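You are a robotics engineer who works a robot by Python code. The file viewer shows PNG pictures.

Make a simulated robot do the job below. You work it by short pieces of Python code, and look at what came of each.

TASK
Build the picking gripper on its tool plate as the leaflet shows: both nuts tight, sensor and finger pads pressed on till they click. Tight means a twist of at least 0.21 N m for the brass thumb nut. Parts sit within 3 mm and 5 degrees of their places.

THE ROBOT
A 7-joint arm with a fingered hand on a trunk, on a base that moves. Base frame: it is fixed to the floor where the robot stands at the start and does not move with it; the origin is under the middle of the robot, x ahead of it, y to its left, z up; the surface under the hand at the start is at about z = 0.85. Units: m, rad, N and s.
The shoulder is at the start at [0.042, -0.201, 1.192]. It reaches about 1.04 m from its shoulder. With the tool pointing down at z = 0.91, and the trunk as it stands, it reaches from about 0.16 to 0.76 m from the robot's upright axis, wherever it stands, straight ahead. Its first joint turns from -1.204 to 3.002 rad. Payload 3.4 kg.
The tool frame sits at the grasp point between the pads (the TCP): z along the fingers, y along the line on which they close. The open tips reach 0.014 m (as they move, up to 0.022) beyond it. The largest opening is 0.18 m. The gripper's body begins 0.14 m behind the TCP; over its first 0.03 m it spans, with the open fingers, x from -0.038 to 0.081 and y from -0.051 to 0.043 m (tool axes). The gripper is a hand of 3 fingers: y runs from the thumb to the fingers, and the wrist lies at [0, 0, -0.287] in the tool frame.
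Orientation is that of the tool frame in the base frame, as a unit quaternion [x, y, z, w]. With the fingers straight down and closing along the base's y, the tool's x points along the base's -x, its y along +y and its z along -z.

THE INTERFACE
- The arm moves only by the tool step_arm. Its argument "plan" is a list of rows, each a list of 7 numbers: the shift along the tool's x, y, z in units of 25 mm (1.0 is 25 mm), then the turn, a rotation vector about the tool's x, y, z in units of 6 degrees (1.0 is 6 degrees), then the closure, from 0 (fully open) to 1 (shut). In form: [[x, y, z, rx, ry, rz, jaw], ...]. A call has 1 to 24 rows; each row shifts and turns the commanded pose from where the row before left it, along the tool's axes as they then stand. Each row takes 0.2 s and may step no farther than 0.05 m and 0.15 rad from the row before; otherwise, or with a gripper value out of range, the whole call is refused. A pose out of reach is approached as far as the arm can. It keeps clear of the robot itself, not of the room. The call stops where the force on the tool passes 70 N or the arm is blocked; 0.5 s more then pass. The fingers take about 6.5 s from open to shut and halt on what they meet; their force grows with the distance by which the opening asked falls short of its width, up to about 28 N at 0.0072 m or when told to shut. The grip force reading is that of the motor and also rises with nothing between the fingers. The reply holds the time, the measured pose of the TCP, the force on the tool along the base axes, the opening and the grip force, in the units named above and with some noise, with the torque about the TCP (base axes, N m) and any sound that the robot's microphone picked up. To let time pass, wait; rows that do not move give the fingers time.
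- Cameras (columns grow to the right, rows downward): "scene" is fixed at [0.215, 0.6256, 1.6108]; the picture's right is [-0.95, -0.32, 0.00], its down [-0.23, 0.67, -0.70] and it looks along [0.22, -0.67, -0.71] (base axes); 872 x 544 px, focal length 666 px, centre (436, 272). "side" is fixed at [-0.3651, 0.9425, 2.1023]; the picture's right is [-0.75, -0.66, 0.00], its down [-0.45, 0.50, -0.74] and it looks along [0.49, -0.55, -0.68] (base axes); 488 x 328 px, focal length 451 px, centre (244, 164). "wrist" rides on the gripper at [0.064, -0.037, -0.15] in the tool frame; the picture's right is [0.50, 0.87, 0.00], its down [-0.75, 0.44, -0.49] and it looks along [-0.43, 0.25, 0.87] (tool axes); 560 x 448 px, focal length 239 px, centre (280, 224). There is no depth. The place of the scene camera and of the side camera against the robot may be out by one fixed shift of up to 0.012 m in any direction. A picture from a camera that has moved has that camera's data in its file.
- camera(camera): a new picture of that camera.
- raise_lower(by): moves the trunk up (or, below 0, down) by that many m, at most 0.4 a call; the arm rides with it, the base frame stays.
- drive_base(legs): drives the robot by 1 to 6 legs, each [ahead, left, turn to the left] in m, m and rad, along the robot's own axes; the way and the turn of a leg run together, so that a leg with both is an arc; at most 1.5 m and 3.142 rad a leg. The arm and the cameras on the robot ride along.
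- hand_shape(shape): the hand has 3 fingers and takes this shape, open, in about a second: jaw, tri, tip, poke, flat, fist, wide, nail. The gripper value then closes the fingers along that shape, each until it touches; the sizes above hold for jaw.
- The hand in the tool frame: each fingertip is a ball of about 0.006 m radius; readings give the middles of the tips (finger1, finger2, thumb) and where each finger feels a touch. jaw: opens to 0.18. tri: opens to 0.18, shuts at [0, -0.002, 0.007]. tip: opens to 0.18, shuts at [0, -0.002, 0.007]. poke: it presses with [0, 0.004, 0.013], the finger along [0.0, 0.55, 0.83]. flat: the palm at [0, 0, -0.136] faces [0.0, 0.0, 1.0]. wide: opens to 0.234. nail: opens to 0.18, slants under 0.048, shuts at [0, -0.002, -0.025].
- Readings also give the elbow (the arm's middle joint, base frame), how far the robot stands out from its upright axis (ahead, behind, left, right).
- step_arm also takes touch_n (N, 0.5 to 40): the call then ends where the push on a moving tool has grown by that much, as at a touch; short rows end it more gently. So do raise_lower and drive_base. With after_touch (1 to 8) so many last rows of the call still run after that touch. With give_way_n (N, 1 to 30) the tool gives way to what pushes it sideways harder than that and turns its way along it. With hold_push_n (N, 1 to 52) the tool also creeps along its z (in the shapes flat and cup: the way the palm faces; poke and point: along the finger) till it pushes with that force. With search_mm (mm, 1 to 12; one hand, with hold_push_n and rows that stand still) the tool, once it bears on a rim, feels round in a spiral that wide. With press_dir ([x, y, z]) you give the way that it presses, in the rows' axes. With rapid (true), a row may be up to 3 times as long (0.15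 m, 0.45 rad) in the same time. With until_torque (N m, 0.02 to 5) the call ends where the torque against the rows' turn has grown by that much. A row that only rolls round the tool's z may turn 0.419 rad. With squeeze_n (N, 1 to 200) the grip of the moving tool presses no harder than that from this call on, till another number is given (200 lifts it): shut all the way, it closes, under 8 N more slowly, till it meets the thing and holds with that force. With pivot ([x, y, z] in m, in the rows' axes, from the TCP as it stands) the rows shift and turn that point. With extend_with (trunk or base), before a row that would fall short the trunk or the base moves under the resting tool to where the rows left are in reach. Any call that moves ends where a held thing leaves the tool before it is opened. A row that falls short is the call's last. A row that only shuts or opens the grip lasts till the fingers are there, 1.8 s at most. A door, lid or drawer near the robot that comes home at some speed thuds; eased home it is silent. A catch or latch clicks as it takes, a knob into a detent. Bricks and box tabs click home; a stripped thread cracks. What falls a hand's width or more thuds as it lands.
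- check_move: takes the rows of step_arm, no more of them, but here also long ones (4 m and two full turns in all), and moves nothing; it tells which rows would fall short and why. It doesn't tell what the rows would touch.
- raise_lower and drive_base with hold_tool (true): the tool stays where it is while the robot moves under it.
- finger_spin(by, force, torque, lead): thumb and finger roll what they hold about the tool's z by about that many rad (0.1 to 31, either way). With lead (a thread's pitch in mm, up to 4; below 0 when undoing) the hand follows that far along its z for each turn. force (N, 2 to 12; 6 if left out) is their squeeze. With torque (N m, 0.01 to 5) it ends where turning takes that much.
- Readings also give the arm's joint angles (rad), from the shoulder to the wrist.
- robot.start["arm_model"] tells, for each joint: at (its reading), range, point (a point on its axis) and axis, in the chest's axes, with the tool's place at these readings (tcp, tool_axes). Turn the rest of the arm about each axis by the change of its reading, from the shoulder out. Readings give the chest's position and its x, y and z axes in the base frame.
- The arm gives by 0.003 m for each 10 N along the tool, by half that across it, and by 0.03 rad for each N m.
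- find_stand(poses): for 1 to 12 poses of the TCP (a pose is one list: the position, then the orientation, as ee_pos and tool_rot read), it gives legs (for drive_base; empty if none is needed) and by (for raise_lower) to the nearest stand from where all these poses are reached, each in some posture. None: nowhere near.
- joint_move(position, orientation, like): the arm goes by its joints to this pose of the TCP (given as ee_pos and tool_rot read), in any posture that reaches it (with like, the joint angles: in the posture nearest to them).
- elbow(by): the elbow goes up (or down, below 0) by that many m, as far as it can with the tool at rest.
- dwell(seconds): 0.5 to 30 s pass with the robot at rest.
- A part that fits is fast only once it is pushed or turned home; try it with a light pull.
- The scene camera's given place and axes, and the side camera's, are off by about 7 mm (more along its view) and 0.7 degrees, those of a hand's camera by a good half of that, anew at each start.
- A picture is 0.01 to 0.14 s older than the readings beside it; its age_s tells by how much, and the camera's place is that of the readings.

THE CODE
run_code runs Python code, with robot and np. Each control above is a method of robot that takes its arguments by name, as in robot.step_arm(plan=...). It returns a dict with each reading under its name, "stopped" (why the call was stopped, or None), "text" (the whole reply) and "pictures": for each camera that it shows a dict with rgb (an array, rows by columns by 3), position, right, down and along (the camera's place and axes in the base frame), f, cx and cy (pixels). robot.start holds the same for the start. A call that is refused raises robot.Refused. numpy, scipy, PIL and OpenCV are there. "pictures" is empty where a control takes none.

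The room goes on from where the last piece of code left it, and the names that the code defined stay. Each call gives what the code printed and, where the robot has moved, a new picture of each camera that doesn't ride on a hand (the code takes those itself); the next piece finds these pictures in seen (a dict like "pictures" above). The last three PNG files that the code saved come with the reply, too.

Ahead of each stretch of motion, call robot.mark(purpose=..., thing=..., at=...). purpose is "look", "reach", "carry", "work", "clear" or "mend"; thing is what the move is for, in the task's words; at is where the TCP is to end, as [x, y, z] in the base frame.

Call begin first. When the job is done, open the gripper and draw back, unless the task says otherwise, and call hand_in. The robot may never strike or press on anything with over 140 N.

Request:
begin()

```text
The code runs in /workdir/runs/start0.
clock: 0.0
ee_pos: [0.4703, -0.0011, 1.1926]
tool_rot: [0.0, 1.0, 0.0, -0.001]
contact_force: [0.0, -0.2, 0.6]
wrist_torque: [0.0, 0.03, -0.01]
opening: 0.18
grasp_force: 0.1
shape: jaw
fingertips: [[0.0831, 0.0484, 0.0074], [-0.0834, 0.0478, 0.0069], [0.0001, -0.0958, 0.0069]]
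joint angles: [1.957, 0.384, -1.124, 1.833, 2.037, -2.009, 0.051]
elbow: [0.3875, -0.3192, 1.3154]
trunk travel left (down, up): [-0.299, 0.243]
robot x, y, heading: [-0.0027, 0.0015, 0.004]
stands out: [0.563, 0.274, 0.271, 0.396]
chest position: [0.0264, -0.0028, 1.1925]
chest axes: [[0.9971, 0.0002, -0.076], [0.0, 1.0, 0.0028], [0.076, -0.0028, 0.9971]]
at 0 s; pictures: scene, side
```

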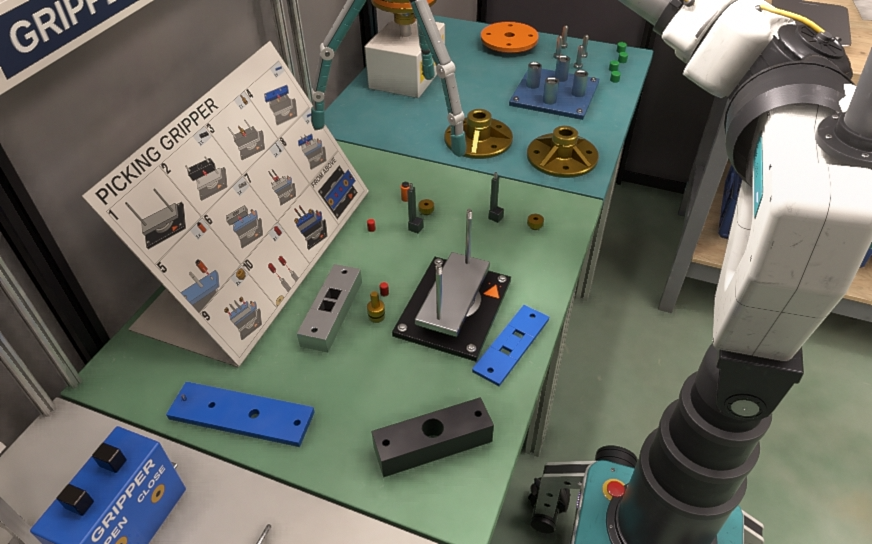

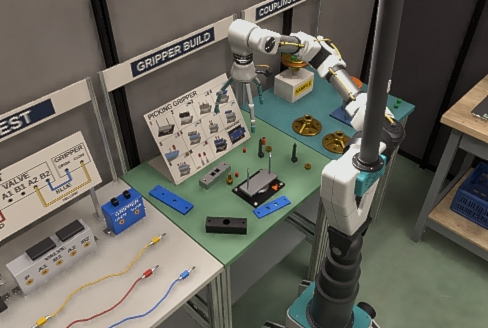

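```python
from PIL import Image
import cv2, os
print(robot.start.keys())
print(robot.start['arm_model'])
S=robot.start['pictures']
for k,v in S.items():
    print(k,{a:b for a,b in v.items() if a!='rgb'})
w=robot.camera(camera='wrist')
print(w['text'])
W0=w['pictures']['wrist']
print({a:b for a,b in W0.items() if a!='rgb'})
def crop(p,box,s,name):
    im=Image.fromarray(p['rgb'] if isinstance(p,dict) else p).crop(box)
    im=im.resize((int(im.width*s),int(im.height*s)),Image.BICUBIC); im.save(name)
crop(S['scene'],(70,30,380,380),3.6,'a.png')
crop(S['scene'],(280,150,580,400),4,'b.png')
crop(W0,(0,0,560,448),2,'c.png')
```

```text
dict_keys(['stopped', 'text', 'clock', 'ee_pos', 'tool_rot', 'contact_force', 'wrist_torque', 'opening', 'grasp_force', 'shape', 'fingertips', 'joint angles', 'elbow', 'trunk travel left (down, up)', 'robot x, y, heading', 'stands out', 'chest position', 'chest axes', 'pictures', 'arm_model'])
{'at': [1.95686, 0.38362, -1.12452, 1.83294, 2.03715, -2.00922, 0.05096], 'range': [[-1.15192, 2.96706], [-0.40143, 2.56563], [-2.56563, 2.56563], [0.03491, 2.51327], [-2.86234, 2.86234], [-2.00713, 2.00713], [-3.00197, 3.00197]], 'point': [[0.0159, -0.1227, 0.0007], [0.0159, -0.1977, 0.0009], [0.1149, -0.2408, 0.0417], [0.3507, -0.3145, 0.1536], [0.3696, -0.2161, 0.2162], [0.4167, 0.0061, 0.3218], [0.421, 0.0059, 0.267]], 'axis': [[-0.0002, -1.0, 0.0028], [0.3796, -0.0026, -0.9251], [0.8578, -0.3735, 0.3531], [-0.492, -0.398, 0.7743], [-0.0787, 0.9061, 0.4157], [0.9957, 0.0506, 0.0781], [0.0784, -0.0044, -0.9969]], 'slides': [False, False, False, False, False, False, False], 'tcp': [0.4392, 0.0048, 0.0355], 'tool_axes': [[-0.9969, 0.0003, -0.0784], [0.0007, 1.0, -0.0043], [0.0784, -0.0044, -0.9969]]}
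scene {'position': array([0.215 , 0.6256, 1.6108]), 'right': array([-0.948 , -0.3183,  0.    ]), 'down': array([-0.226 ,  0.673 , -0.7043]), 'along': array([ 0.2242, -0.6676, -0.7099]), 'f': 665.8, 'cx': 436.0, 'cy': 272.0, 'age_s': 0.093}
wrist {'position': array([ 0.4065, -0.0394,  1.3437]), 'right': array([-0.499 ,  0.8666,  0.0019]), 'down': array([0.7553, 0.4339, 0.4912]), 'along': array([ 0.4249,  0.2466, -0.871 ]), 'f': 238.6, 'cx': 280.0, 'cy': 224.0, 'age_s': 0.024}
side {'position': array([-0.3651,  0.9425,  2.1023]), 'right': array([-0.747 , -0.6648,  0.    ]), 'down': array([-0.4494,  0.5049, -0.737 ]), 'along': array([ 0.4899, -0.5505, -0.6759]), 'f': 450.6, 'cx': 244.0, 'cy': 164.0, 'age_s': 0.113}
taken
{'position': array([ 0.4065, -0.0394,  1.3437]), 'right': array([-0.499 ,  0.8666,  0.0019]), 'down': array([0.7553, 0.4339, 0.4912]), 'along': array([ 0.4249,  0.2466, -0.871 ]), 'f': 238.6, 'cx': 280.0, 'cy': 224.0, 'age_s': 0.024}
at 0 s; pictures: a.png, b.png, c.png
```

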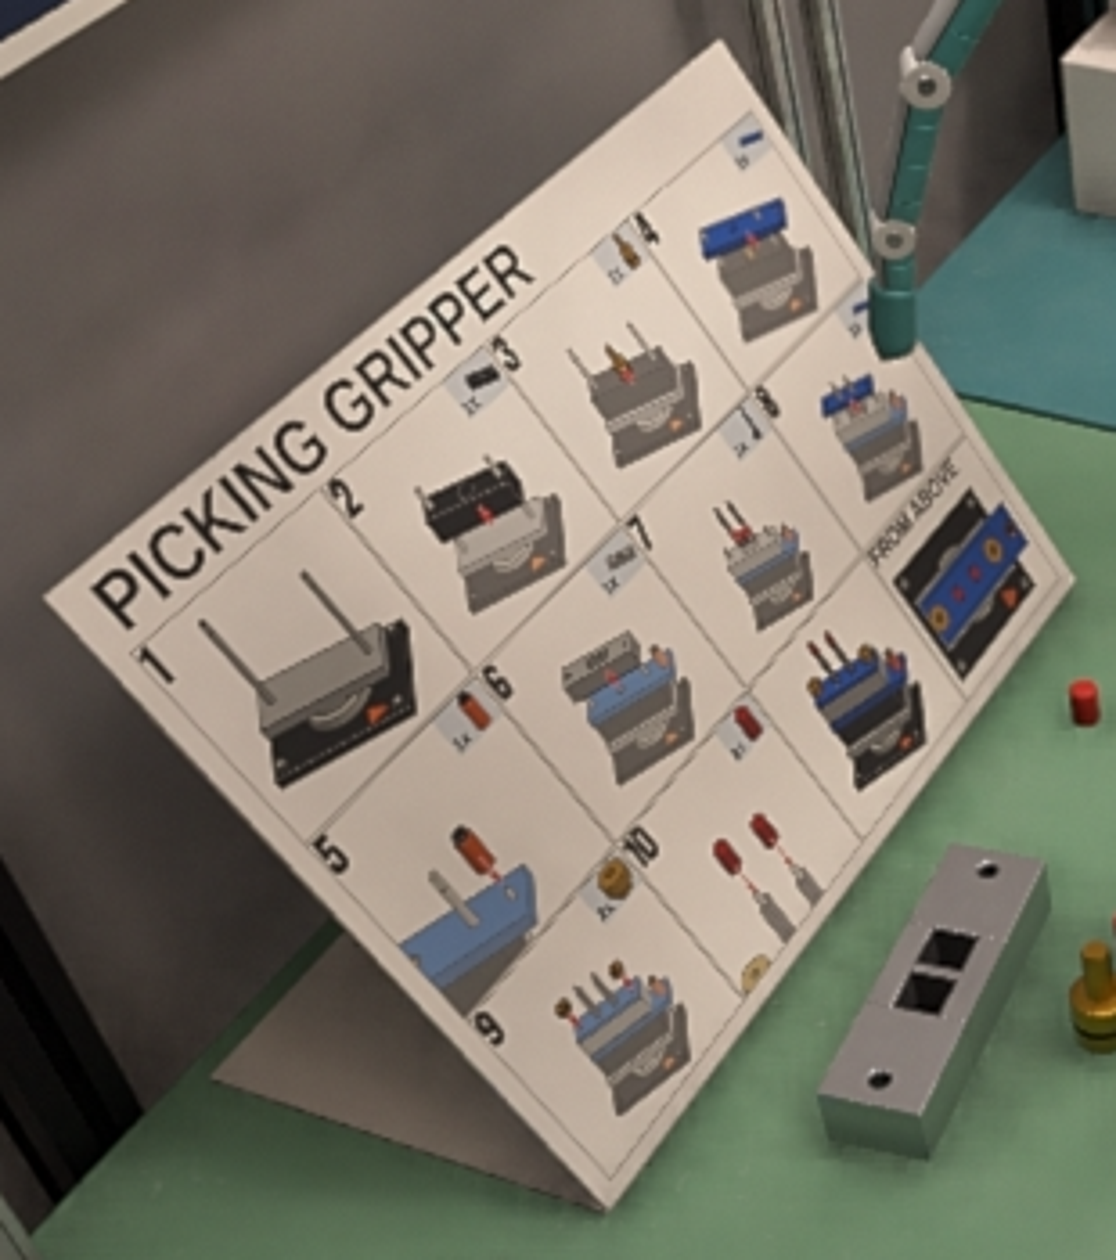

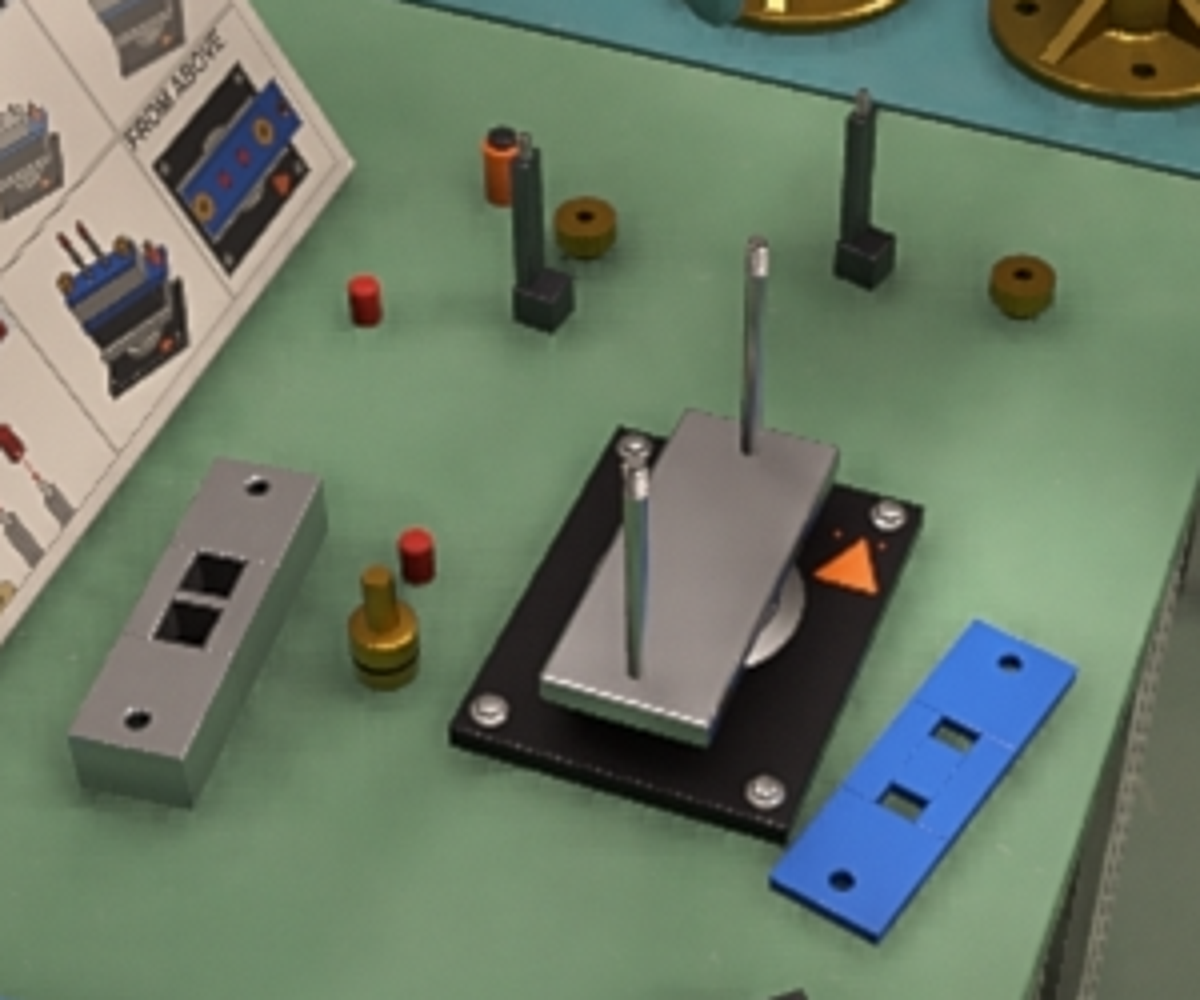

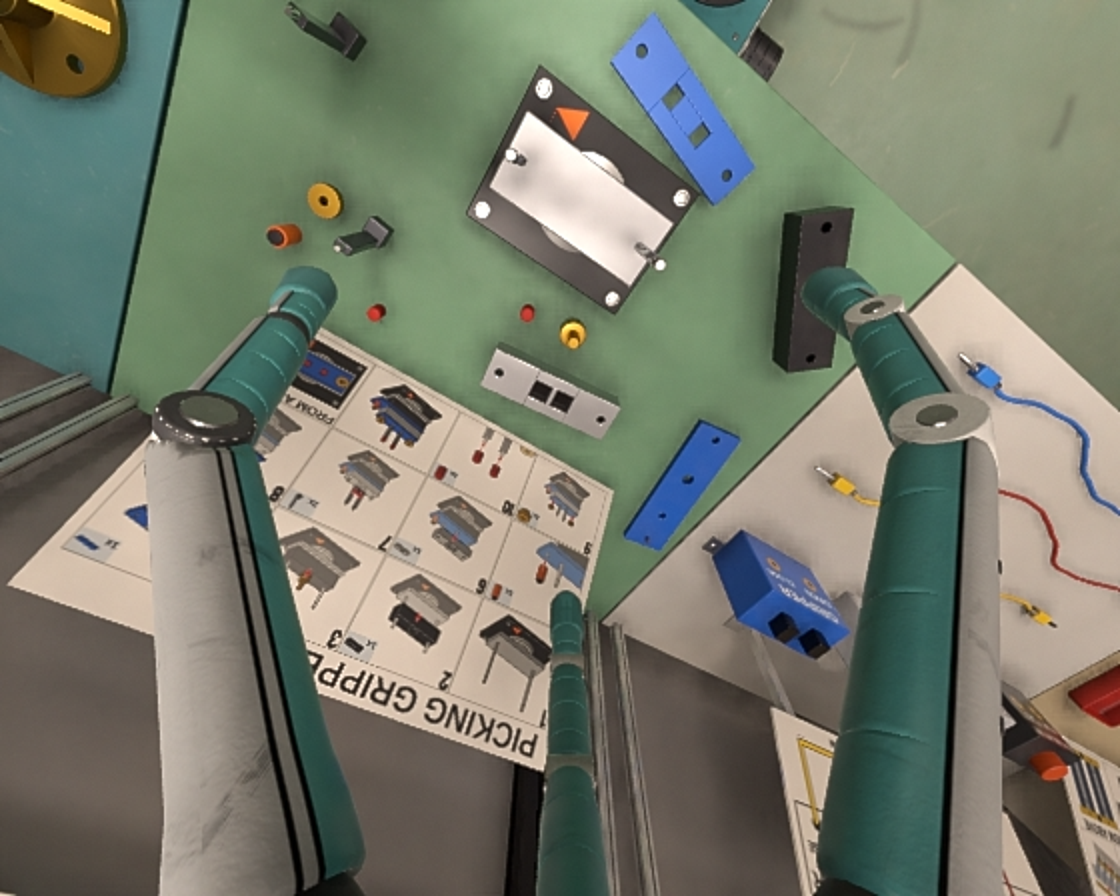

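```python
def avg(cam,n=8):
    acc=[]
    for i in range(n):
        r=robot.camera(camera=cam); p=r['pictures'][cam]; acc.append(p['rgb'].astype(float))
    p=dict(p); p['rgb']=np.clip(np.mean(acc,0),0,255).astype(np.uint8)
    return p
SC0=avg('scene',12); W0=avg('wrist',12); SD0=avg('side',8)
def rect(p,src,size,name):
    w,h=size
    M=cv2.getPerspectiveTransform(np.float32(src),np.float32([[0,0],[w,0],[w,h],[0,h]]))
    im=cv2.warpPerspective(p['rgb'],M,(w,h),flags=cv2.INTER_LANCZOS4)
    Image.fromarray(im).save(name); return im
im=rect(SC0,[(82,196),(271,41),(369,191),(239,366)],(1600,1300),'a.png')
crop(SC0,(150,350,520,490),4,'b.png')
crop(W0,(120,0,440,290),4,'c.png')
print(robot.camera(camera='side').keys())
```

```text
dict_keys(['stopped', 'text', 'taken', 'pictures'])
at 0 s; pictures: a.png, b.png, c.png
```

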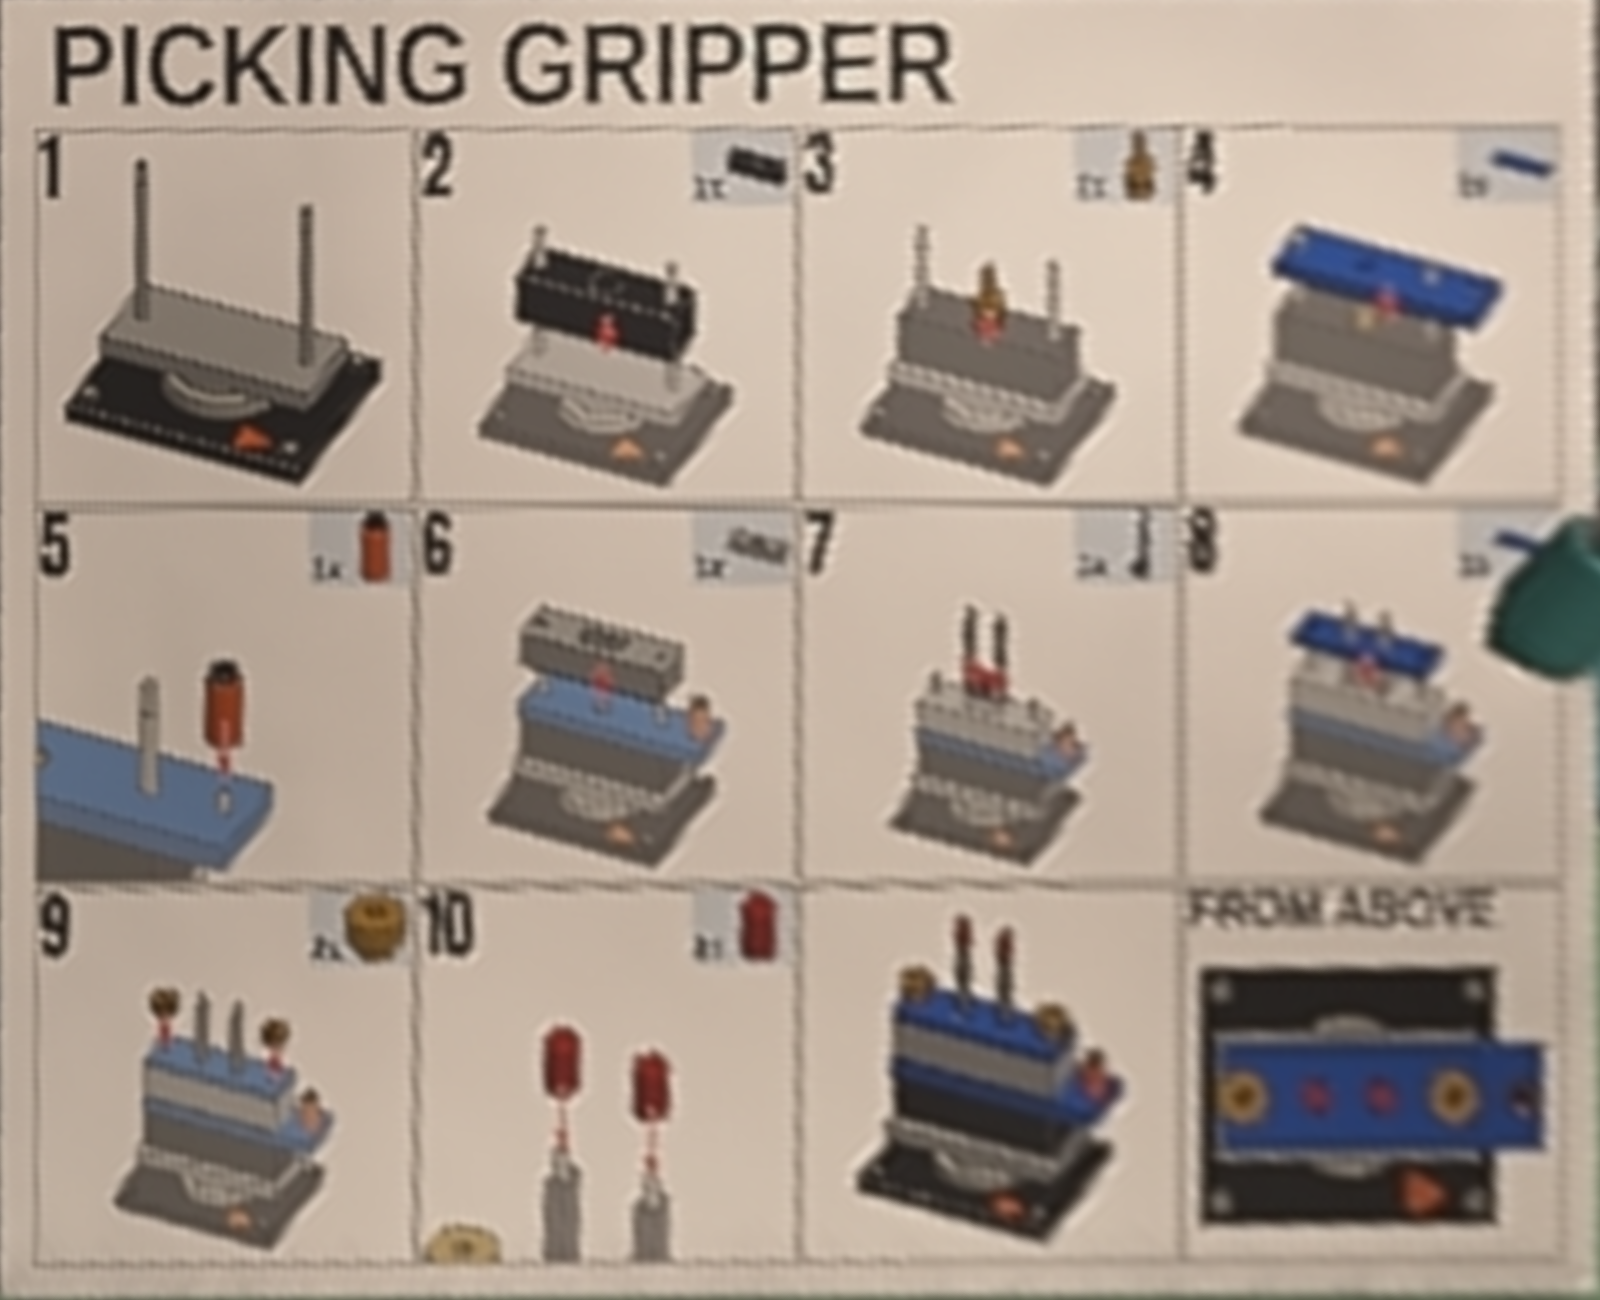

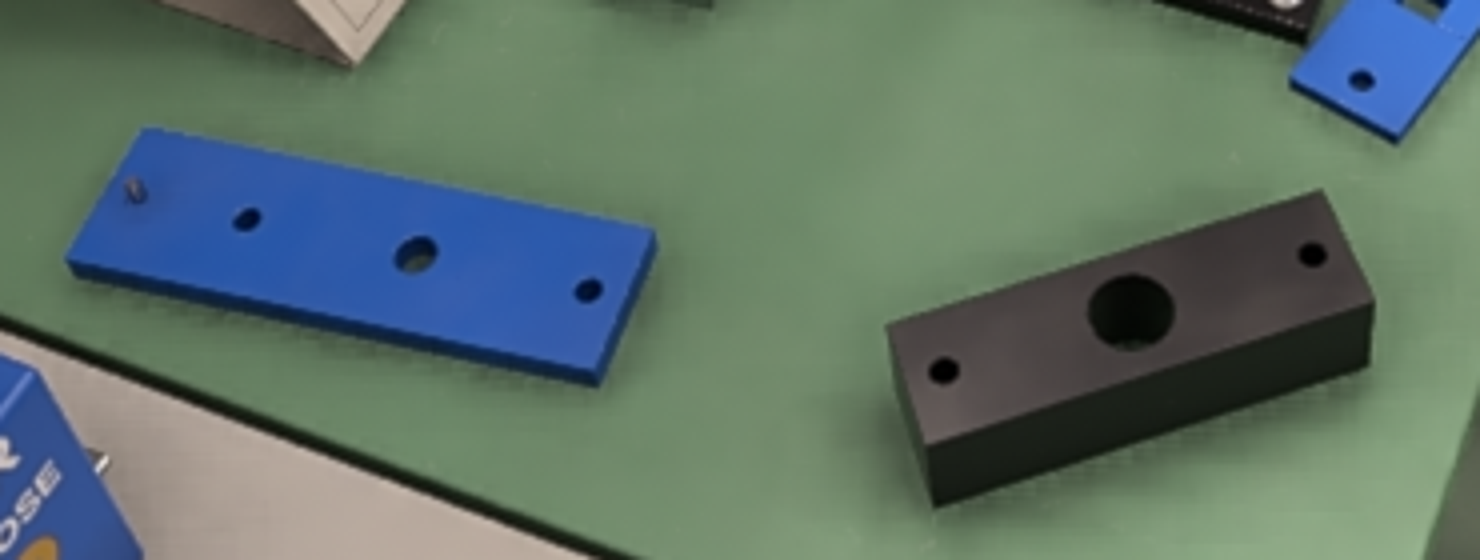

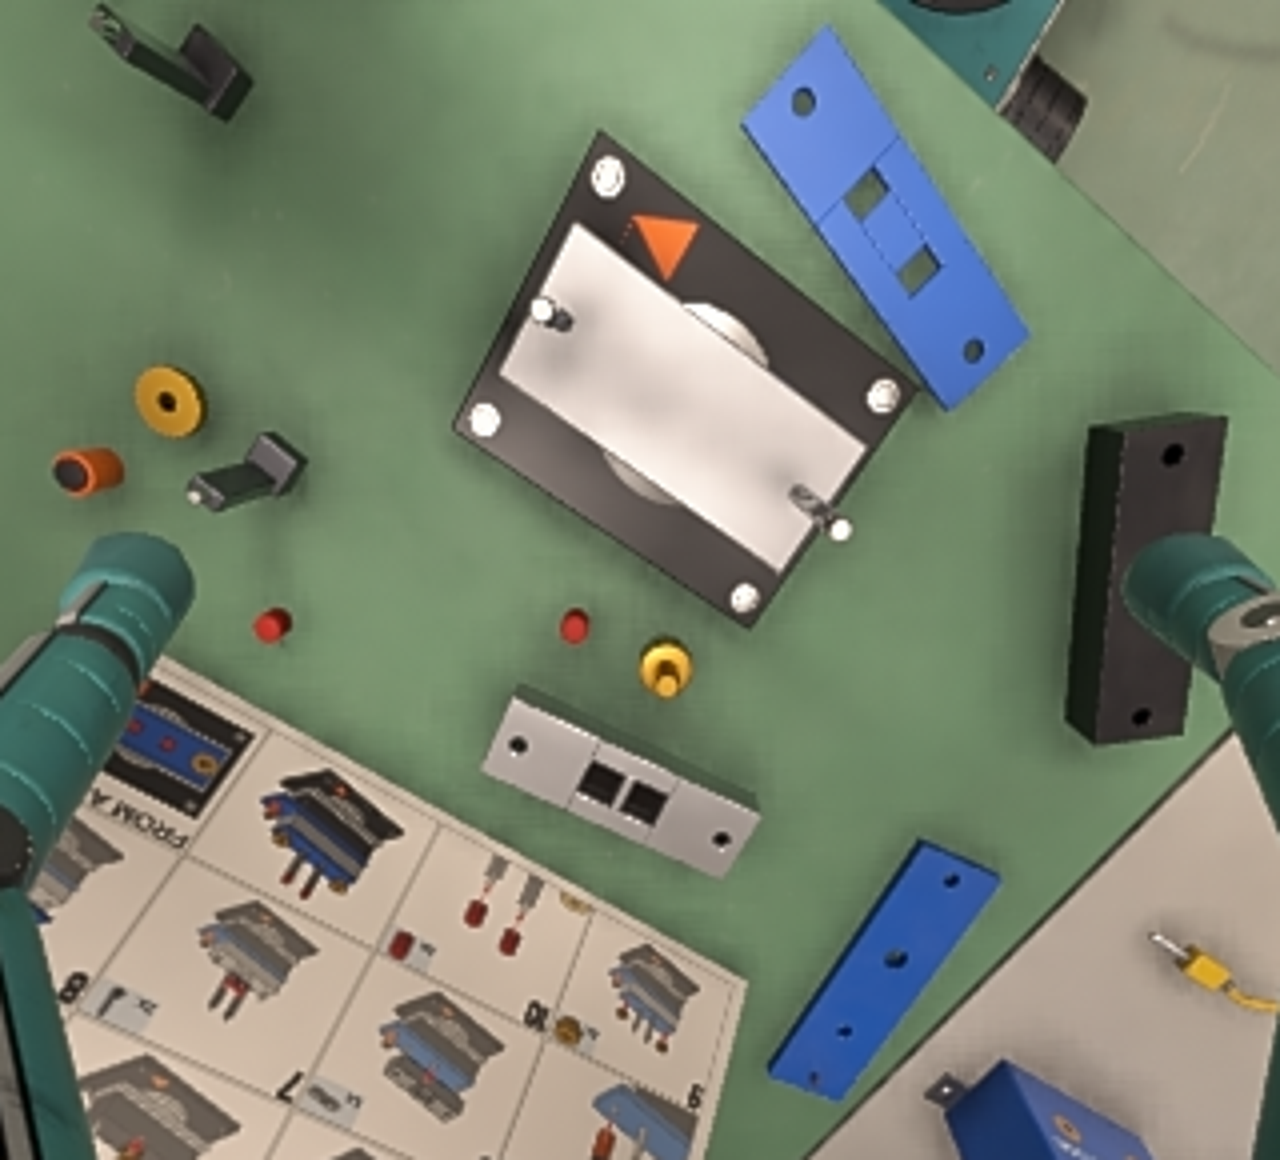

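```python
from scipy.spatial.transform import Rotation as Rot
from scipy.optimize import least_squares
np.set_printoptions(precision=4,suppress=True,linewidth=160)
def ray(p,u,v):
    d=np.array(p['along'])+np.array(p['right'])*(u-p['cx'])/p['f']+np.array(p['down'])*(v-p['cy'])/p['f']
    return np.array(p['position']),d/np.linalg.norm(d)
def onz(p,u,v,z):
    o,d=ray(p,u,v); return o+d*(z-o[2])/d[2]
def proj(p,X):
    d=np.array(X)-np.array(p['position']); z=d@np.array(p['along'])
    return np.stack([p['cx']+p['f']*(d@np.array(p['right']))/z,p['cy']+p['f']*(d@np.array(p['down']))/z],-1)
def tri(obs):
    A=np.zeros((3,3));b=np.zeros(3)
    for p,u,v in obs:
        o,d=ray(p,u,v);M=np.eye(3)-np.outer(d,d);A+=M;b+=M@o
    X=np.linalg.solve(A,b); return X,[np.round(proj(p,X)-[u,v],1) for p,u,v in obs]
s1=lambda x,y:(280+x/4,150+y/4); s2=lambda x,y:(150+x/4,350+y/4); w1=lambda x,y:(120+x/4,y/4)
F={'rodA_top':(s1(757,243),w1(541,309)),'rodA_base':(s1(748,451),w1(563,320)),
'rodB_top':(s1(636,465),w1(840,529)),'rodB_base':(s1(634,674),w1(800,495)),
'scr1':(s1(888,513),w1(608,176)),'scr2':(s1(634,445),w1(485,420)),'scr3':(s1(765,789),w1(883,395)),'scr4':(s1(489,708),w1(744,597)),
'bp1':(s1(923,507),w1(599,129)),'bp2':(s1(620,428),w1(452,428)),'bp3':(s1(787,828),w1(919,388)),'bp4':(s1(450,727),w1(750,630)),
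'tp1':(s1(838,448),w1(577,222)),'tp2':(s1(690,409),w1(500,374)),'tp3':(s1(710,722),w1(866,447)),'tp4':(s1(541,677),w1(778,572)),
'cov_h1':(s1(1010,662),w1(803,101)),'cov_h2':(s1(841,880),w1(973,350)),
'cov_c1':(s1(977,619),w1(741,124)),'cov_c2':(s1(1078,668),w1(828,25)),'cov_c3':(s1(877,933),w1(1030,335)),'cov_c4':(s1(770,878),w1(948,411)),
'gd_h1':(s1(258,486),w1(518,745)),'gd_h2':(s1(138,719),w1(721,839)),
'blk_h1':(s2(1312,254),w1(1172,454)),'blk_h2':(s2(944,370),w1(1141,716)),
'lp_h1':(s2(588,290),w1(951,880)),'lp_hc':(s2(416,254),w1(896,958)),'lp_h2':(s2(247,219),w1(844,1031)),
'pist_top':(s1(378,575),w1(667,686)),'pad1':(s1(416,540),w1(574,630)),'pad2':(s1(365,285),w1(269,627)),
'sens':(s1(502,136),w1(70,473)),'nut1':(s1(585,216),w1(167,402)),'jaw1_top':(s1(524,135),w1(194,496))}
for k,(a,b) in F.items():
    X,e=tri([(SC0,*a),(W0,*b)]); print(k,X,e)
```

```text
rodA_top [ 0.4052 -0.0725  1.0054] [array([-3.5, -0.1]), array([ 0.8, -4.7])]
rodA_base [ 0.4052 -0.0729  0.9024] [array([-3.3, -0.1]), array([ 0.7, -3.6])]
rodB_top [0.4114 0.0435 1.0029] [array([-3.7, -0.4]), array([ 1.3, -3.7])]
rodB_base [0.4114 0.0454 0.9014] [array([-3.6, -0.4]), array([ 1., -3.])]
scr1 [ 0.3522 -0.0828  0.8755] [array([-4.1,  0.3]), array([ 0.7, -4.9])]
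scr2 [ 0.4554 -0.0866  0.8781] [array([-3.3, -0.4]), array([ 0.7, -3.1])]
scr3 [0.3595 0.0589 0.8731] [array([-4.3, -0.1]), array([ 1.3, -3.8])]
scr4 [0.4633 0.0537 0.8732] [array([-3.2, -0.6]), array([ 0.9, -2.4])]
bp1 [ 0.3407 -0.0934  0.872 ] [array([-4. ,  0.4]), array([ 0.7, -5. ])]
bp2 [ 0.4656 -0.0984  0.8737] [array([-3.5, -0.5]), array([ 0.7, -3.3])]
bp3 [0.3486 0.0713 0.8706] [array([-4.9, -0. ]), array([ 1.5, -4.2])]
bp4 [0.4747 0.0651 0.8715] [array([-3.6, -0.8]), array([ 1. , -2.7])]
tp1 [ 0.3736 -0.0834  0.9035] [array([-3.9,  0.2]), array([ 0.7, -4.6])]
tp2 [ 0.4335 -0.0862  0.9044] [array([-3.9, -0.3]), array([ 0.8, -4. ])]
tp3 [0.3809 0.0584 0.9014] [array([-4.6, -0.3]), array([ 1.4, -4. ])]
tp4 [0.4426 0.0555 0.8998] [array([-3.7, -0.6]), array([ 1. , -2.9])]
cov_h1 [ 0.2921 -0.0293  0.8677] [array([-4.7,  0.7]), array([ 1.3, -5.8])]
cov_h2 [0.3251 0.0836 0.8661] [array([-4.7,  0.1]), array([ 1.6, -4.1])]
cov_c1 [ 0.3093 -0.0466  0.8671] [array([-5.1,  0.6]), array([ 1.3, -6.2])]
cov_c2 [ 0.2681 -0.0342  0.8672] [array([-5.1,  1. ]), array([ 1.5, -6.7])]
cov_c3 [0.3081 0.1013 0.8661] [array([-5. ,  0.2]), array([ 1.8, -4.4])]
cov_c4 [0.3489 0.0896 0.8651] [array([-4.8, -0.1]), array([ 1.5, -4. ])]
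gd_h1 [ 0.5784 -0.0079  0.8919] [array([-2.2, -0.9]), array([ 0.6, -1.7])]
gd_h2 [0.5731 0.1085 0.8884] [array([-2.6, -1.1]), array([ 0.7, -1.7])]
blk_h1 [0.3177 0.1747 0.8961] [array([-5., -0.]), array([ 1.9, -3.9])]
blk_h2 [0.411  0.2475 0.8955] [array([-4.2, -0.7]), array([ 1.3, -2.5])]
lp_h1 [0.537  0.2416 0.868 ] [array([-3.4, -1.2]), array([ 0.8, -1.8])]
lp_hc [0.5953 0.247  0.8681] [array([-2.7, -1.2]), array([ 0.6, -1.4])]
lp_h2 [0.6549 0.2524 0.8677] [array([-2.6, -1.3]), array([ 0.6, -1.4])]
pist_top [0.5101 0.0373 0.9114] [array([-2.9, -0.9]), array([ 0.8, -2.3])]
pad1 [ 0.5163 -0.01    0.8805] [array([-2.9, -0.8]), array([ 0.8, -2.3])]
pad2 [ 0.5875 -0.1361  0.885 ] [array([-1.8, -0.7]), array([ 0.5, -1.6])]
sens [ 0.5602 -0.2271  0.9024] [array([-1.9, -0.6]), array([ 0.4, -2. ])]
nut1 [ 0.5163 -0.2056  0.8861] [array([-2.6, -0.5]), array([ 0.4, -2.8])]
jaw1_top [ 0.5244 -0.1607  0.9603] [array([-2.1, -0.6]), array([ 0.5, -2.4])]
at 0 s; pictures: none, as the robot has not moved
```

```python
ST=dict(robot.start); LOG=[]
def Ryaw(psi):
    a=np.radians(psi); x=np.array([np.cos(a),np.sin(a),0]); z=np.array([0,0,-1.]); return Rot.from_matrix(np.c_[x,np.cross(z,x),z])
def cur():
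    return np.array(ST['ee_pos']),Rot.from_quat(ST['tool_rot'])
def yaw_of(R):
    m=R.as_matrix(); return np.degrees(np.arctan2(m[1,0],m[0,0]))%360
def upd(r,quiet=False):
    ST.update({k:v for k,v in r.items() if k!='pictures'}); LOG.append({k:v for k,v in r.items() if k!='pictures'})
    if not quiet:
        p,R=cur()
        known={'stopped','text','clock','ee_pos','tool_rot','contact_force','wrist_torque','opening','grasp_force','shape','fingertips','joint angles','elbow','trunk travel left (down, up)','robot x, y, heading','stands out','chest position','chest axes','pictures'}
        print('t',r['clock'],'p',p,'yaw %.2f'%yaw_of(R),'z',R.as_matrix()[:2,2],'F',r['contact_force'],'T',r['wrist_torque'],'op',r['opening'],'gf',r['grasp_force'],'stop',r['stopped'])
        print('   tips',r['fingertips'],'q',r['joint angles'],{k:v for k,v in r.items() if k not in known})
    return r
def rows_from(poses,jaws,start=None):
    p,R=start or cur(); rows=[]
    for (q,Q),j in zip(poses,jaws):
        d=R.inv().apply(q-p)/0.025; w=(R.inv()*Q).as_rotvec()/np.radians(6)
        rows.append([*map(float,d),*map(float,w),float(j)]); p,R=q,Q
    return rows
def path(wps,Rt,n=None,vmax=0.035,wmax=0.13,rad=0.03,start=None,turn=None,rot_span=(0,1)):
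    p,R=start or cur(); P=[p]+[np.array(w,float) for w in wps]
    pts=[P[0]]
    for i in range(1,len(P)-1):
        a,b,c=P[i-1],P[i],P[i+1]; la=np.linalg.norm(b-a); lc=np.linalg.norm(c-b)
        A=b+(a-b)/la*min(rad,la*0.5); C=b+(c-b)/lc*min(rad,lc*0.5)
        for t in np.linspace(0,1,12): pts.append((1-t)**2*A+2*t*(1-t)*b+t*t*C)
    pts.append(P[-1]); pts=np.array(pts)
    s=np.r_[0,np.cumsum(np.linalg.norm(np.diff(pts,axis=0),axis=1)+1e-9)]; L=s[-1]
    if Rt is None: Rt=R
    if not isinstance(Rt,Rot): Rt=Ryaw(Rt)
    rv=(R.inv()*Rt).as_rotvec(); ang=np.linalg.norm(rv)
    def prof(n):
        k=np.arange(n)+0.5; m=max(1.0,min(3.5,n/2.5)); v=np.minimum(1,np.minimum(k,n-k)/m); return np.cumsum(v)/v.sum()
    rs=lambda u:np.clip((u-rot_span[0])/(rot_span[1]-rot_span[0]),0,1)
    n=n or 1
    while True:
        u=prof(n)
        if np.diff(np.r_[0,u]).max()*L<=vmax and np.diff(np.r_[0,rs(u)]).max()*ang<=wmax: break
        n+=1
    return [(np.array([np.interp(t*L,s,pts[:,i]) for i in range(3)]),R*Rot.from_rotvec(rv*rs(t))) for t in u]
JAW=[0.0]
cl=lambda op:1-op/0.18
def go(wps,Rt=None,jaw=None,n=None,vmax=0.035,wmax=0.13,rad=0.03,rot_span=(0,1),extra=0,**kw):
    if jaw is not None: JAW[0]=jaw
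    ps=path(wps,Rt,n,vmax,wmax,rad,rot_span=rot_span); rows=rows_from(ps,[JAW[0]]*len(ps))+[[0,0,0,0,0,0,JAW[0]]]*extra
    for i in range(0,len(rows),24):
        r=upd(robot.step_arm(plan=rows[i:i+24],**kw))
        if r['stopped']: break
    return r
def chk(lst):
    ps=[(np.array(p,float),Ryaw(y)) for p,y in lst]
    r=robot.check_move(plan=rows_from(ps,[0.6]*len(ps))); print(r['text'])
chk([((0.364,0.211,1.0),218),((0.364,0.211,0.88),218),((0.364,0.211,1.05),218),((0.408,-0.014,1.05),267),((0.408,-0.014,0.92),267),((0.408,-0.014,1.05),267),((0.51,0.037,0.9),220),((0.408,-0.014,1.05),200),((0.6,0.247,0.87),185),((0.408,-0.014,1.05),87),((0.56,-0.227,0.88),87),((0.308,0.027,0.87),74),((0.36,-0.23,0.87),74),((0.408,-0.014,1.1),87)])
```

```text
would fall short: row 13, 14 (row 13: joint 3, 4, 5 at its end (1 is at the shoulder); short by 0.163 m and 0.0 rad; another posture of the arm reaches the last pose; with extend_with the robot looks for a place from which the rows are in reach)
fingertips at the last pose, as now bent (base frame): [[0.459, 0.067, 1.094], [0.451, -0.099, 1.094], [0.311, -0.008, 1.094]]
at 0 s; pictures: scene, side
```

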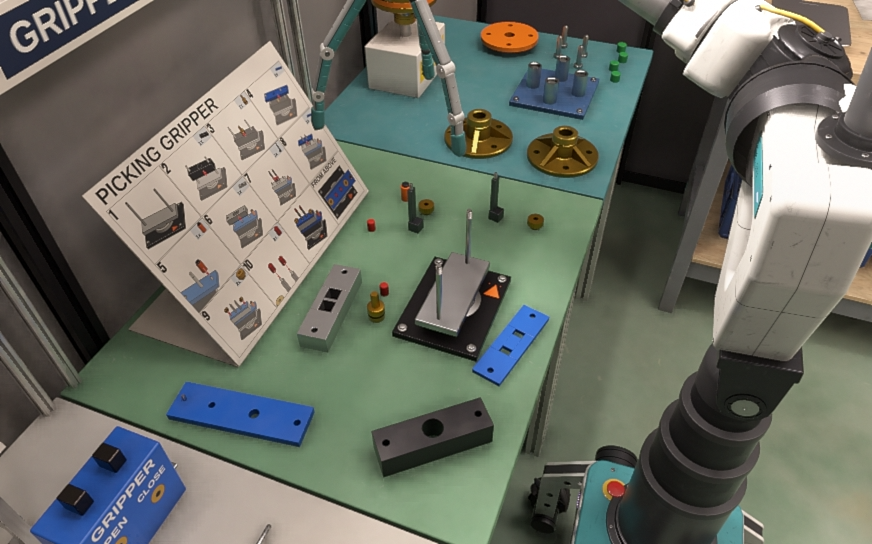

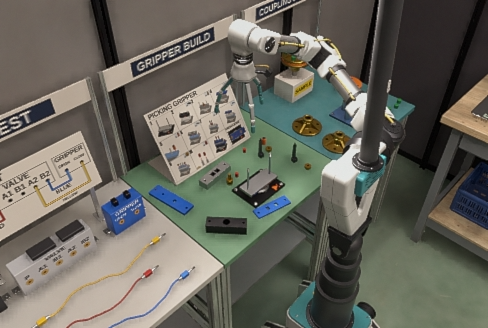

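```python
AM=robot.start['arm_model']; RNG=np.array(AM['range'])
def fk(q,cp=None,ca=None,pts=False):
    cp=np.array(ST['chest position']) if cp is None else cp; ca=np.array(ST['chest axes']).T if ca is None else ca
    R=np.eye(3);t=np.zeros(3);P=[]
    for i in range(7):
        p=np.array(AM['point'][i]);a=np.array(AM['axis'][i]);a=a/np.linalg.norm(a)
        P.append(cp+ca@(R@p+t))
        Ri=Rot.from_rotvec(a*(q[i]-AM['at'][i])).as_matrix(); t=t+R@(p-Ri@p); R=R@Ri
    out=cp+ca@(R@np.array(AM['tcp'])+t), ca@R@np.array(AM['tool_axes']).T
    return (*out,np.array(P)) if pts else out
print(fk(ST['joint angles'],pts=True))
from scipy.optimize import minimize
def ik(p,psi,dz,q0):
    cp=np.array(robot.start['chest position'])+[0,0,dz]; Rt=Ryaw(psi).as_matrix()
    mid=RNG.mean(1);hr=(RNG[:,1]-RNG[:,0])/2
    def f(q):
        P,R=fk(q,cp); return np.r_[(P-p)*100,Rot.from_matrix(R@Rt.T).as_rotvec()*30,0.3*((q-mid)/hr)**5]
    s=least_squares(f,np.clip(q0,RNG[:,0]+1e-3,RNG[:,1]-1e-3),bounds=(RNG[:,0],RNG[:,1]),max_nfev=60); return s.x,np.abs(s.fun[:6]).max()
print(onz(SC0,535.5,222,0.865),onz(SC0,496,216,0.86))
for dz in (0,0.1,0.2):
    print(dz)
    for p,psi in [((0.364,0.211,0.88),218),((0.408,-0.014,1.05),267),((0.6,0.247,0.86),185),((0.408,-0.014,1.1),87),((0.56,-0.227,0.88),87),((0.308,0.027,0.86),74),((0.36,-0.23,0.86),74),((0.36,-0.23,1.05),74)]:
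        q,e=ik(np.array(p),psi,dz,np.array([1.0,0.4,-0.8,1.6,1.5,-1.5,np.radians(180-psi)])); print('  ',p,psi,q.round(2),round(e,3),np.minimum(q-RNG[:,0],RNG[:,1]-q).min().round(2))
P=[[*p,*Ryaw(y).as_quat()] for p,y in [((0.364,0.211,0.88),218),((0.408,-0.014,1.05),267),((0.6,0.247,0.86),185),((0.408,-0.014,1.1),87),((0.56,-0.227,0.88),87),((0.308,0.027,0.86),74),((0.36,-0.23,0.86),74),((0.36,-0.23,1.05),74)]]
print(robot.find_stand(poses=[[float(x) for x in p] for p in P])['text'])
```

```text
(array([0.4671, 0.002 , 1.1948]), array([[-1.    ,  0.0006,  0.0029],
       [ 0.0006,  1.    , -0.0008],
       [-0.0029, -0.0008, -1.    ]]), array([[ 0.0423, -0.1255,  1.1916],
       [ 0.0423, -0.2005,  1.1916],
       [ 0.1441, -0.2437,  1.2247],
       [ 0.3877, -0.3178,  1.3182],
       [ 0.4113, -0.2196,  1.3795],
       [ 0.4663,  0.0022,  1.482 ],
       [ 0.4664,  0.0022,  1.427 ]]))
[ 0.3279 -0.2436  0.865 ] [ 0.3971 -0.2432  0.86  ]
0
   (0.364, 0.211, 0.88) 218 [ 1.76 -0.06 -1.72  1.96  1.62 -1.38 -0.23] 0.001 0.34
   (0.408, -0.014, 1.05) 267 [ 2.2   0.55 -1.67  2.25  2.06 -1.44 -1.45] 0.001 0.27
   (0.6, 0.247, 0.86) 185 [ 1.6  -0.28 -1.65  0.99  1.57 -1.5  -0.38] 0.005 0.12
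   (0.408, -0.014, 1.1) 87 [ 2.27  0.54 -1.62  2.17  2.17 -1.5   1.65] 0.001 0.34
   (0.56, -0.227, 0.88) 87 [ 1.74  0.91 -1.76  1.98  1.58 -1.44  1.11] 0.0 0.53
   (0.308, 0.027, 0.86) 74 [ 1.48  0.42 -1.6   2.51  1.4  -1.64  2.37] 0.114 0.0
   (0.36, -0.23, 0.86) 74 [ 0.63  0.97 -0.6   2.51  1.35 -2.01  1.52] 1.732 0.0
   (0.36, -0.23, 1.05) 74 [ 2.34  1.19 -1.77  2.51  2.09 -1.64  1.59] 0.009 0.01
0.1
   (0.364, 0.211, 0.88) 218 [ 1.49 -0.05 -1.8   1.91  1.36 -1.42 -0.24] 0.001 0.35
   (0.408, -0.014, 1.05) 267 [ 1.99  0.55 -1.77  2.33  1.78 -1.36 -1.36] 0.002 0.18
   (0.6, 0.247, 0.86) 185 [ 1.4  -0.32 -1.65  0.87  1.4  -1.42 -0.44] 0.008 0.08
   (0.408, -0.014, 1.1) 87 [ 2.11  0.55 -1.73  2.3   1.93 -1.38  1.74] 0.002 0.21
   (0.56, -0.227, 0.88) 87 [ 1.47  0.89 -1.68  1.92  1.38 -1.38  1.11] 0.0 0.59
   (0.308, 0.027, 0.86) 74 [ 1.35  0.43 -1.84  2.43  1.1  -1.53  2.33] 0.005 0.09
   (0.36, -0.23, 0.86) 74 [ 1.12  1.21 -1.56  2.51  1.07 -1.44  1.62] 0.009 0.0
   (0.36, -0.23, 1.05) 74 [ 2.7   0.93 -2.57  2.51  1.94 -1.13  1.46] 1.558 0.0
0.2
   (0.364, 0.211, 0.88) 218 [ 1.22 -0.05 -1.82  1.77  1.1  -1.45 -0.33] 0.001 0.35
   (0.408, -0.014, 1.05) 267 [ 1.7   0.55 -1.8   2.33  1.47 -1.39 -1.3 ] 0.002 0.18
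   (0.6, 0.247, 0.86) 185 [ 1.24 -0.4  -1.72  0.65  1.32 -1.28 -0.55] 0.384 0.0
   (0.408, -0.014, 1.1) 87 [ 1.85  0.55 -1.79  2.35  1.62 -1.37  1.82] 0.003 0.17
   (0.56, -0.227, 0.88) 87 [ 1.21  0.83 -1.59  1.79  1.2  -1.31  1.06] 0.0 0.7
   (0.308, 0.027, 0.86) 74 [ 1.05  0.44 -1.84  2.25  0.82 -1.53  2.18] 0.001 0.27
   (0.36, -0.23, 0.86) 74 [ 0.8   1.12 -1.48  2.33  0.83 -1.35  1.56] 0.002 0.19
   (0.36, -0.23, 1.05) 74 [ 0.59  0.96 -0.59  2.51  1.3  -2.01  1.5 ] 1.624 0.0
legs: [[0.0, 0.15, 0.0]]
by: -0.1
at 0 s; pictures: scene, side
```

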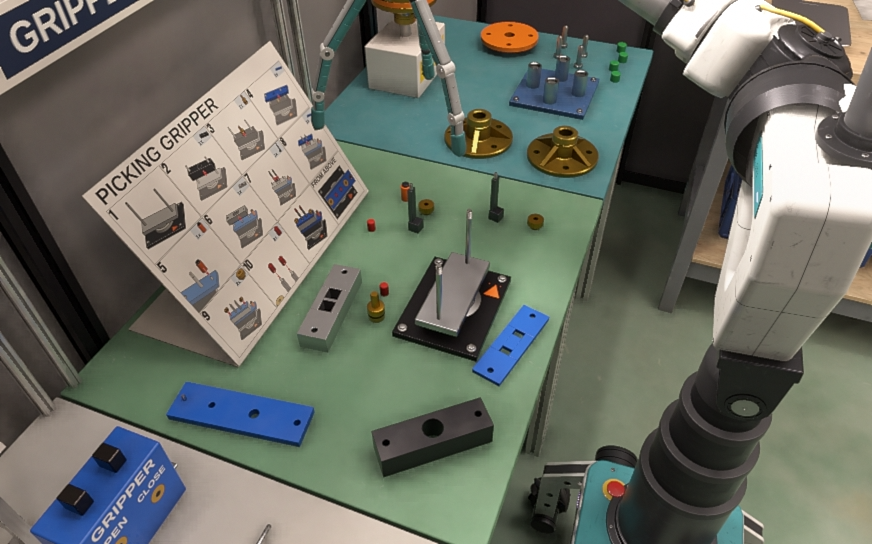

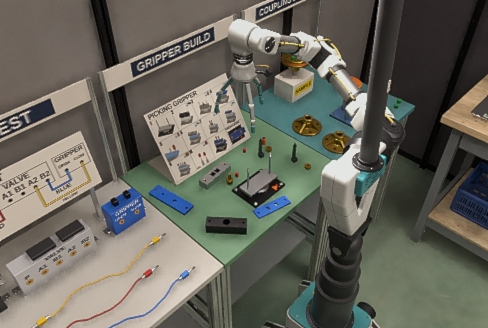

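```python
PP=[((0.364,0.211,0.88),218),((0.408,-0.014,1.05),267),((0.408,-0.014,0.92),267),((0.6,0.247,0.86),185),((0.6,0.247,1.0),185),((0.408,-0.014,1.1),87),((0.56,-0.235,0.88),87),((0.308,0.027,0.86),74),((0.308,0.027,1.05),74),((0.33,-0.25,0.86),74),((0.33,-0.25,1.05),74)]
for sh in ([-0.1,0.2],[-0.12,0.2],[-0.1,0.15]):
    print(sh)
    for p,psi in PP:
        q,e=ik(np.array(p)-[*sh,0],psi,0,np.array([1.7,0.4,-1.5,1.9,1.6,-1.5,np.radians(180-psi)])); print('  ',p,psi,q.round(2),round(e,3),np.minimum(q-RNG[:,0],RNG[:,1]-q).min().round(2))
crop(SD0,(0,0,488,328),3,'a.png')
```

```text
[-0.1, 0.2]
   (0.364, 0.211, 0.88) 218 [ 1.78  0.47 -1.79  2.14  1.6  -1.38 -0.57] 0.0 0.37
   (0.408, -0.014, 1.05) 267 [ 2.21  0.92 -1.84  2.08  1.95 -1.58 -1.98] 0.0 0.43
   (0.408, -0.014, 0.92) 267 [ 1.87  0.98 -1.79  2.16  1.66 -1.48 -1.92] 0.001 0.35
   (0.6, 0.247, 0.86) 185 [ 1.65  0.08 -1.72  1.09  1.65 -1.44 -0.65] 0.001 0.48
   (0.6, 0.247, 1.0) 185 [ 1.9   0.05 -1.77  1.04  1.89 -1.55 -0.7 ] 0.001 0.45
   (0.408, -0.014, 1.1) 87 [ 2.32  0.89 -1.86  2.01  2.05 -1.63  1.13] 0.001 0.38
   (0.56, -0.235, 0.88) 87 [ 1.7   0.93 -1.73  1.36  1.63 -1.47  0.48] 0.0 0.54
   (0.308, 0.027, 0.86) 74 [ 1.67  1.02 -1.76  2.47  1.45 -1.46  1.74] 0.008 0.04
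   (0.308, 0.027, 1.05) 74 [ 2.28  0.97 -1.78  2.38  2.05 -1.55  1.64] 0.004 0.14
   (0.33, -0.25, 0.86) 74 [ 1.31  1.53 -1.36  2.17  1.49 -1.48  0.92] 0.001 0.34
   (0.33, -0.25, 1.05) 74 [ 2.26  1.47 -1.8   2.1   1.82 -1.87  0.94] 0.002 0.14
[-0.12, 0.2]
   (0.364, 0.211, 0.88) 218 [ 1.78  0.46 -1.78  2.08  1.6  -1.38 -0.62] 0.0 0.43
   (0.408, -0.014, 1.05) 267 [ 2.19  0.89 -1.84  2.01  1.95 -1.58 -2.02] 0.001 0.43
   (0.408, -0.014, 0.92) 267 [ 1.86  0.94 -1.79  2.1   1.66 -1.47 -1.95] 0.0 0.42
   (0.6, 0.247, 0.86) 185 [ 1.63  0.01 -1.7   0.94  1.64 -1.46 -0.74] 0.001 0.42
   (0.6, 0.247, 1.0) 185 [ 1.88 -0.02 -1.75  0.88  1.87 -1.58 -0.78] 0.002 0.39
   (0.408, -0.014, 1.1) 87 [ 2.3   0.85 -1.87  1.94  2.04 -1.62  1.09] 0.001 0.38
   (0.56, -0.235, 0.88) 87 [ 1.69  0.87 -1.73  1.25  1.64 -1.47  0.43] 0.0 0.54
   (0.308, 0.027, 0.86) 74 [ 1.68  1.   -1.76  2.41  1.46 -1.45  1.7 ] 0.005 0.1
   (0.308, 0.027, 1.05) 74 [ 2.26  0.95 -1.79  2.32  2.03 -1.55  1.61] 0.002 0.19
   (0.33, -0.25, 0.86) 74 [ 1.44  1.48 -1.49  2.12  1.5  -1.48  0.92] 0.0 0.4
   (0.33, -0.25, 1.05) 74 [ 2.29  1.42 -1.86  2.04  1.82 -1.83  0.92] 0.002 0.17
[-0.1, 0.15]
   (0.364, 0.211, 0.88) 218 [ 1.79  0.33 -1.78  2.06  1.62 -1.36 -0.53] 0.0 0.45
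   (0.408, -0.014, 1.05) 267 [ 2.19  0.82 -1.81  2.07  1.97 -1.54 -1.89] 0.0 0.44
   (0.408, -0.014, 0.92) 267 [ 1.87  0.86 -1.79  2.16  1.67 -1.45 -1.82] 0.001 0.35
   (0.6, 0.247, 0.86) 185 [ 1.63 -0.06 -1.69  0.93  1.63 -1.47 -0.67] 0.001 0.34
   (0.6, 0.247, 1.0) 185 [ 1.87 -0.09 -1.73  0.87  1.86 -1.58 -0.71] 0.002 0.31
   (0.408, -0.014, 1.1) 87 [ 2.3   0.79 -1.82  2.    2.07 -1.59  1.21] 0.001 0.41
   (0.56, -0.235, 0.88) 87 [ 1.71  0.9  -1.74  1.44  1.63 -1.46  0.59] 0.0 0.54
   (0.308, 0.027, 0.86) 74 [ 1.69  0.87 -1.78  2.45  1.46 -1.44  1.86] 0.007 0.06
   (0.308, 0.027, 1.05) 74 [ 2.26  0.84 -1.75  2.36  2.06 -1.5   1.74] 0.003 0.16
   (0.33, -0.25, 0.86) 74 [ 1.45  1.47 -1.5   2.26  1.48 -1.49  1.06] 0.001 0.26
   (0.33, -0.25, 1.05) 74 [ 2.3   1.41 -1.84  2.18  1.87 -1.82  1.07] 0.002 0.19
at 0 s; pictures: a.png
```

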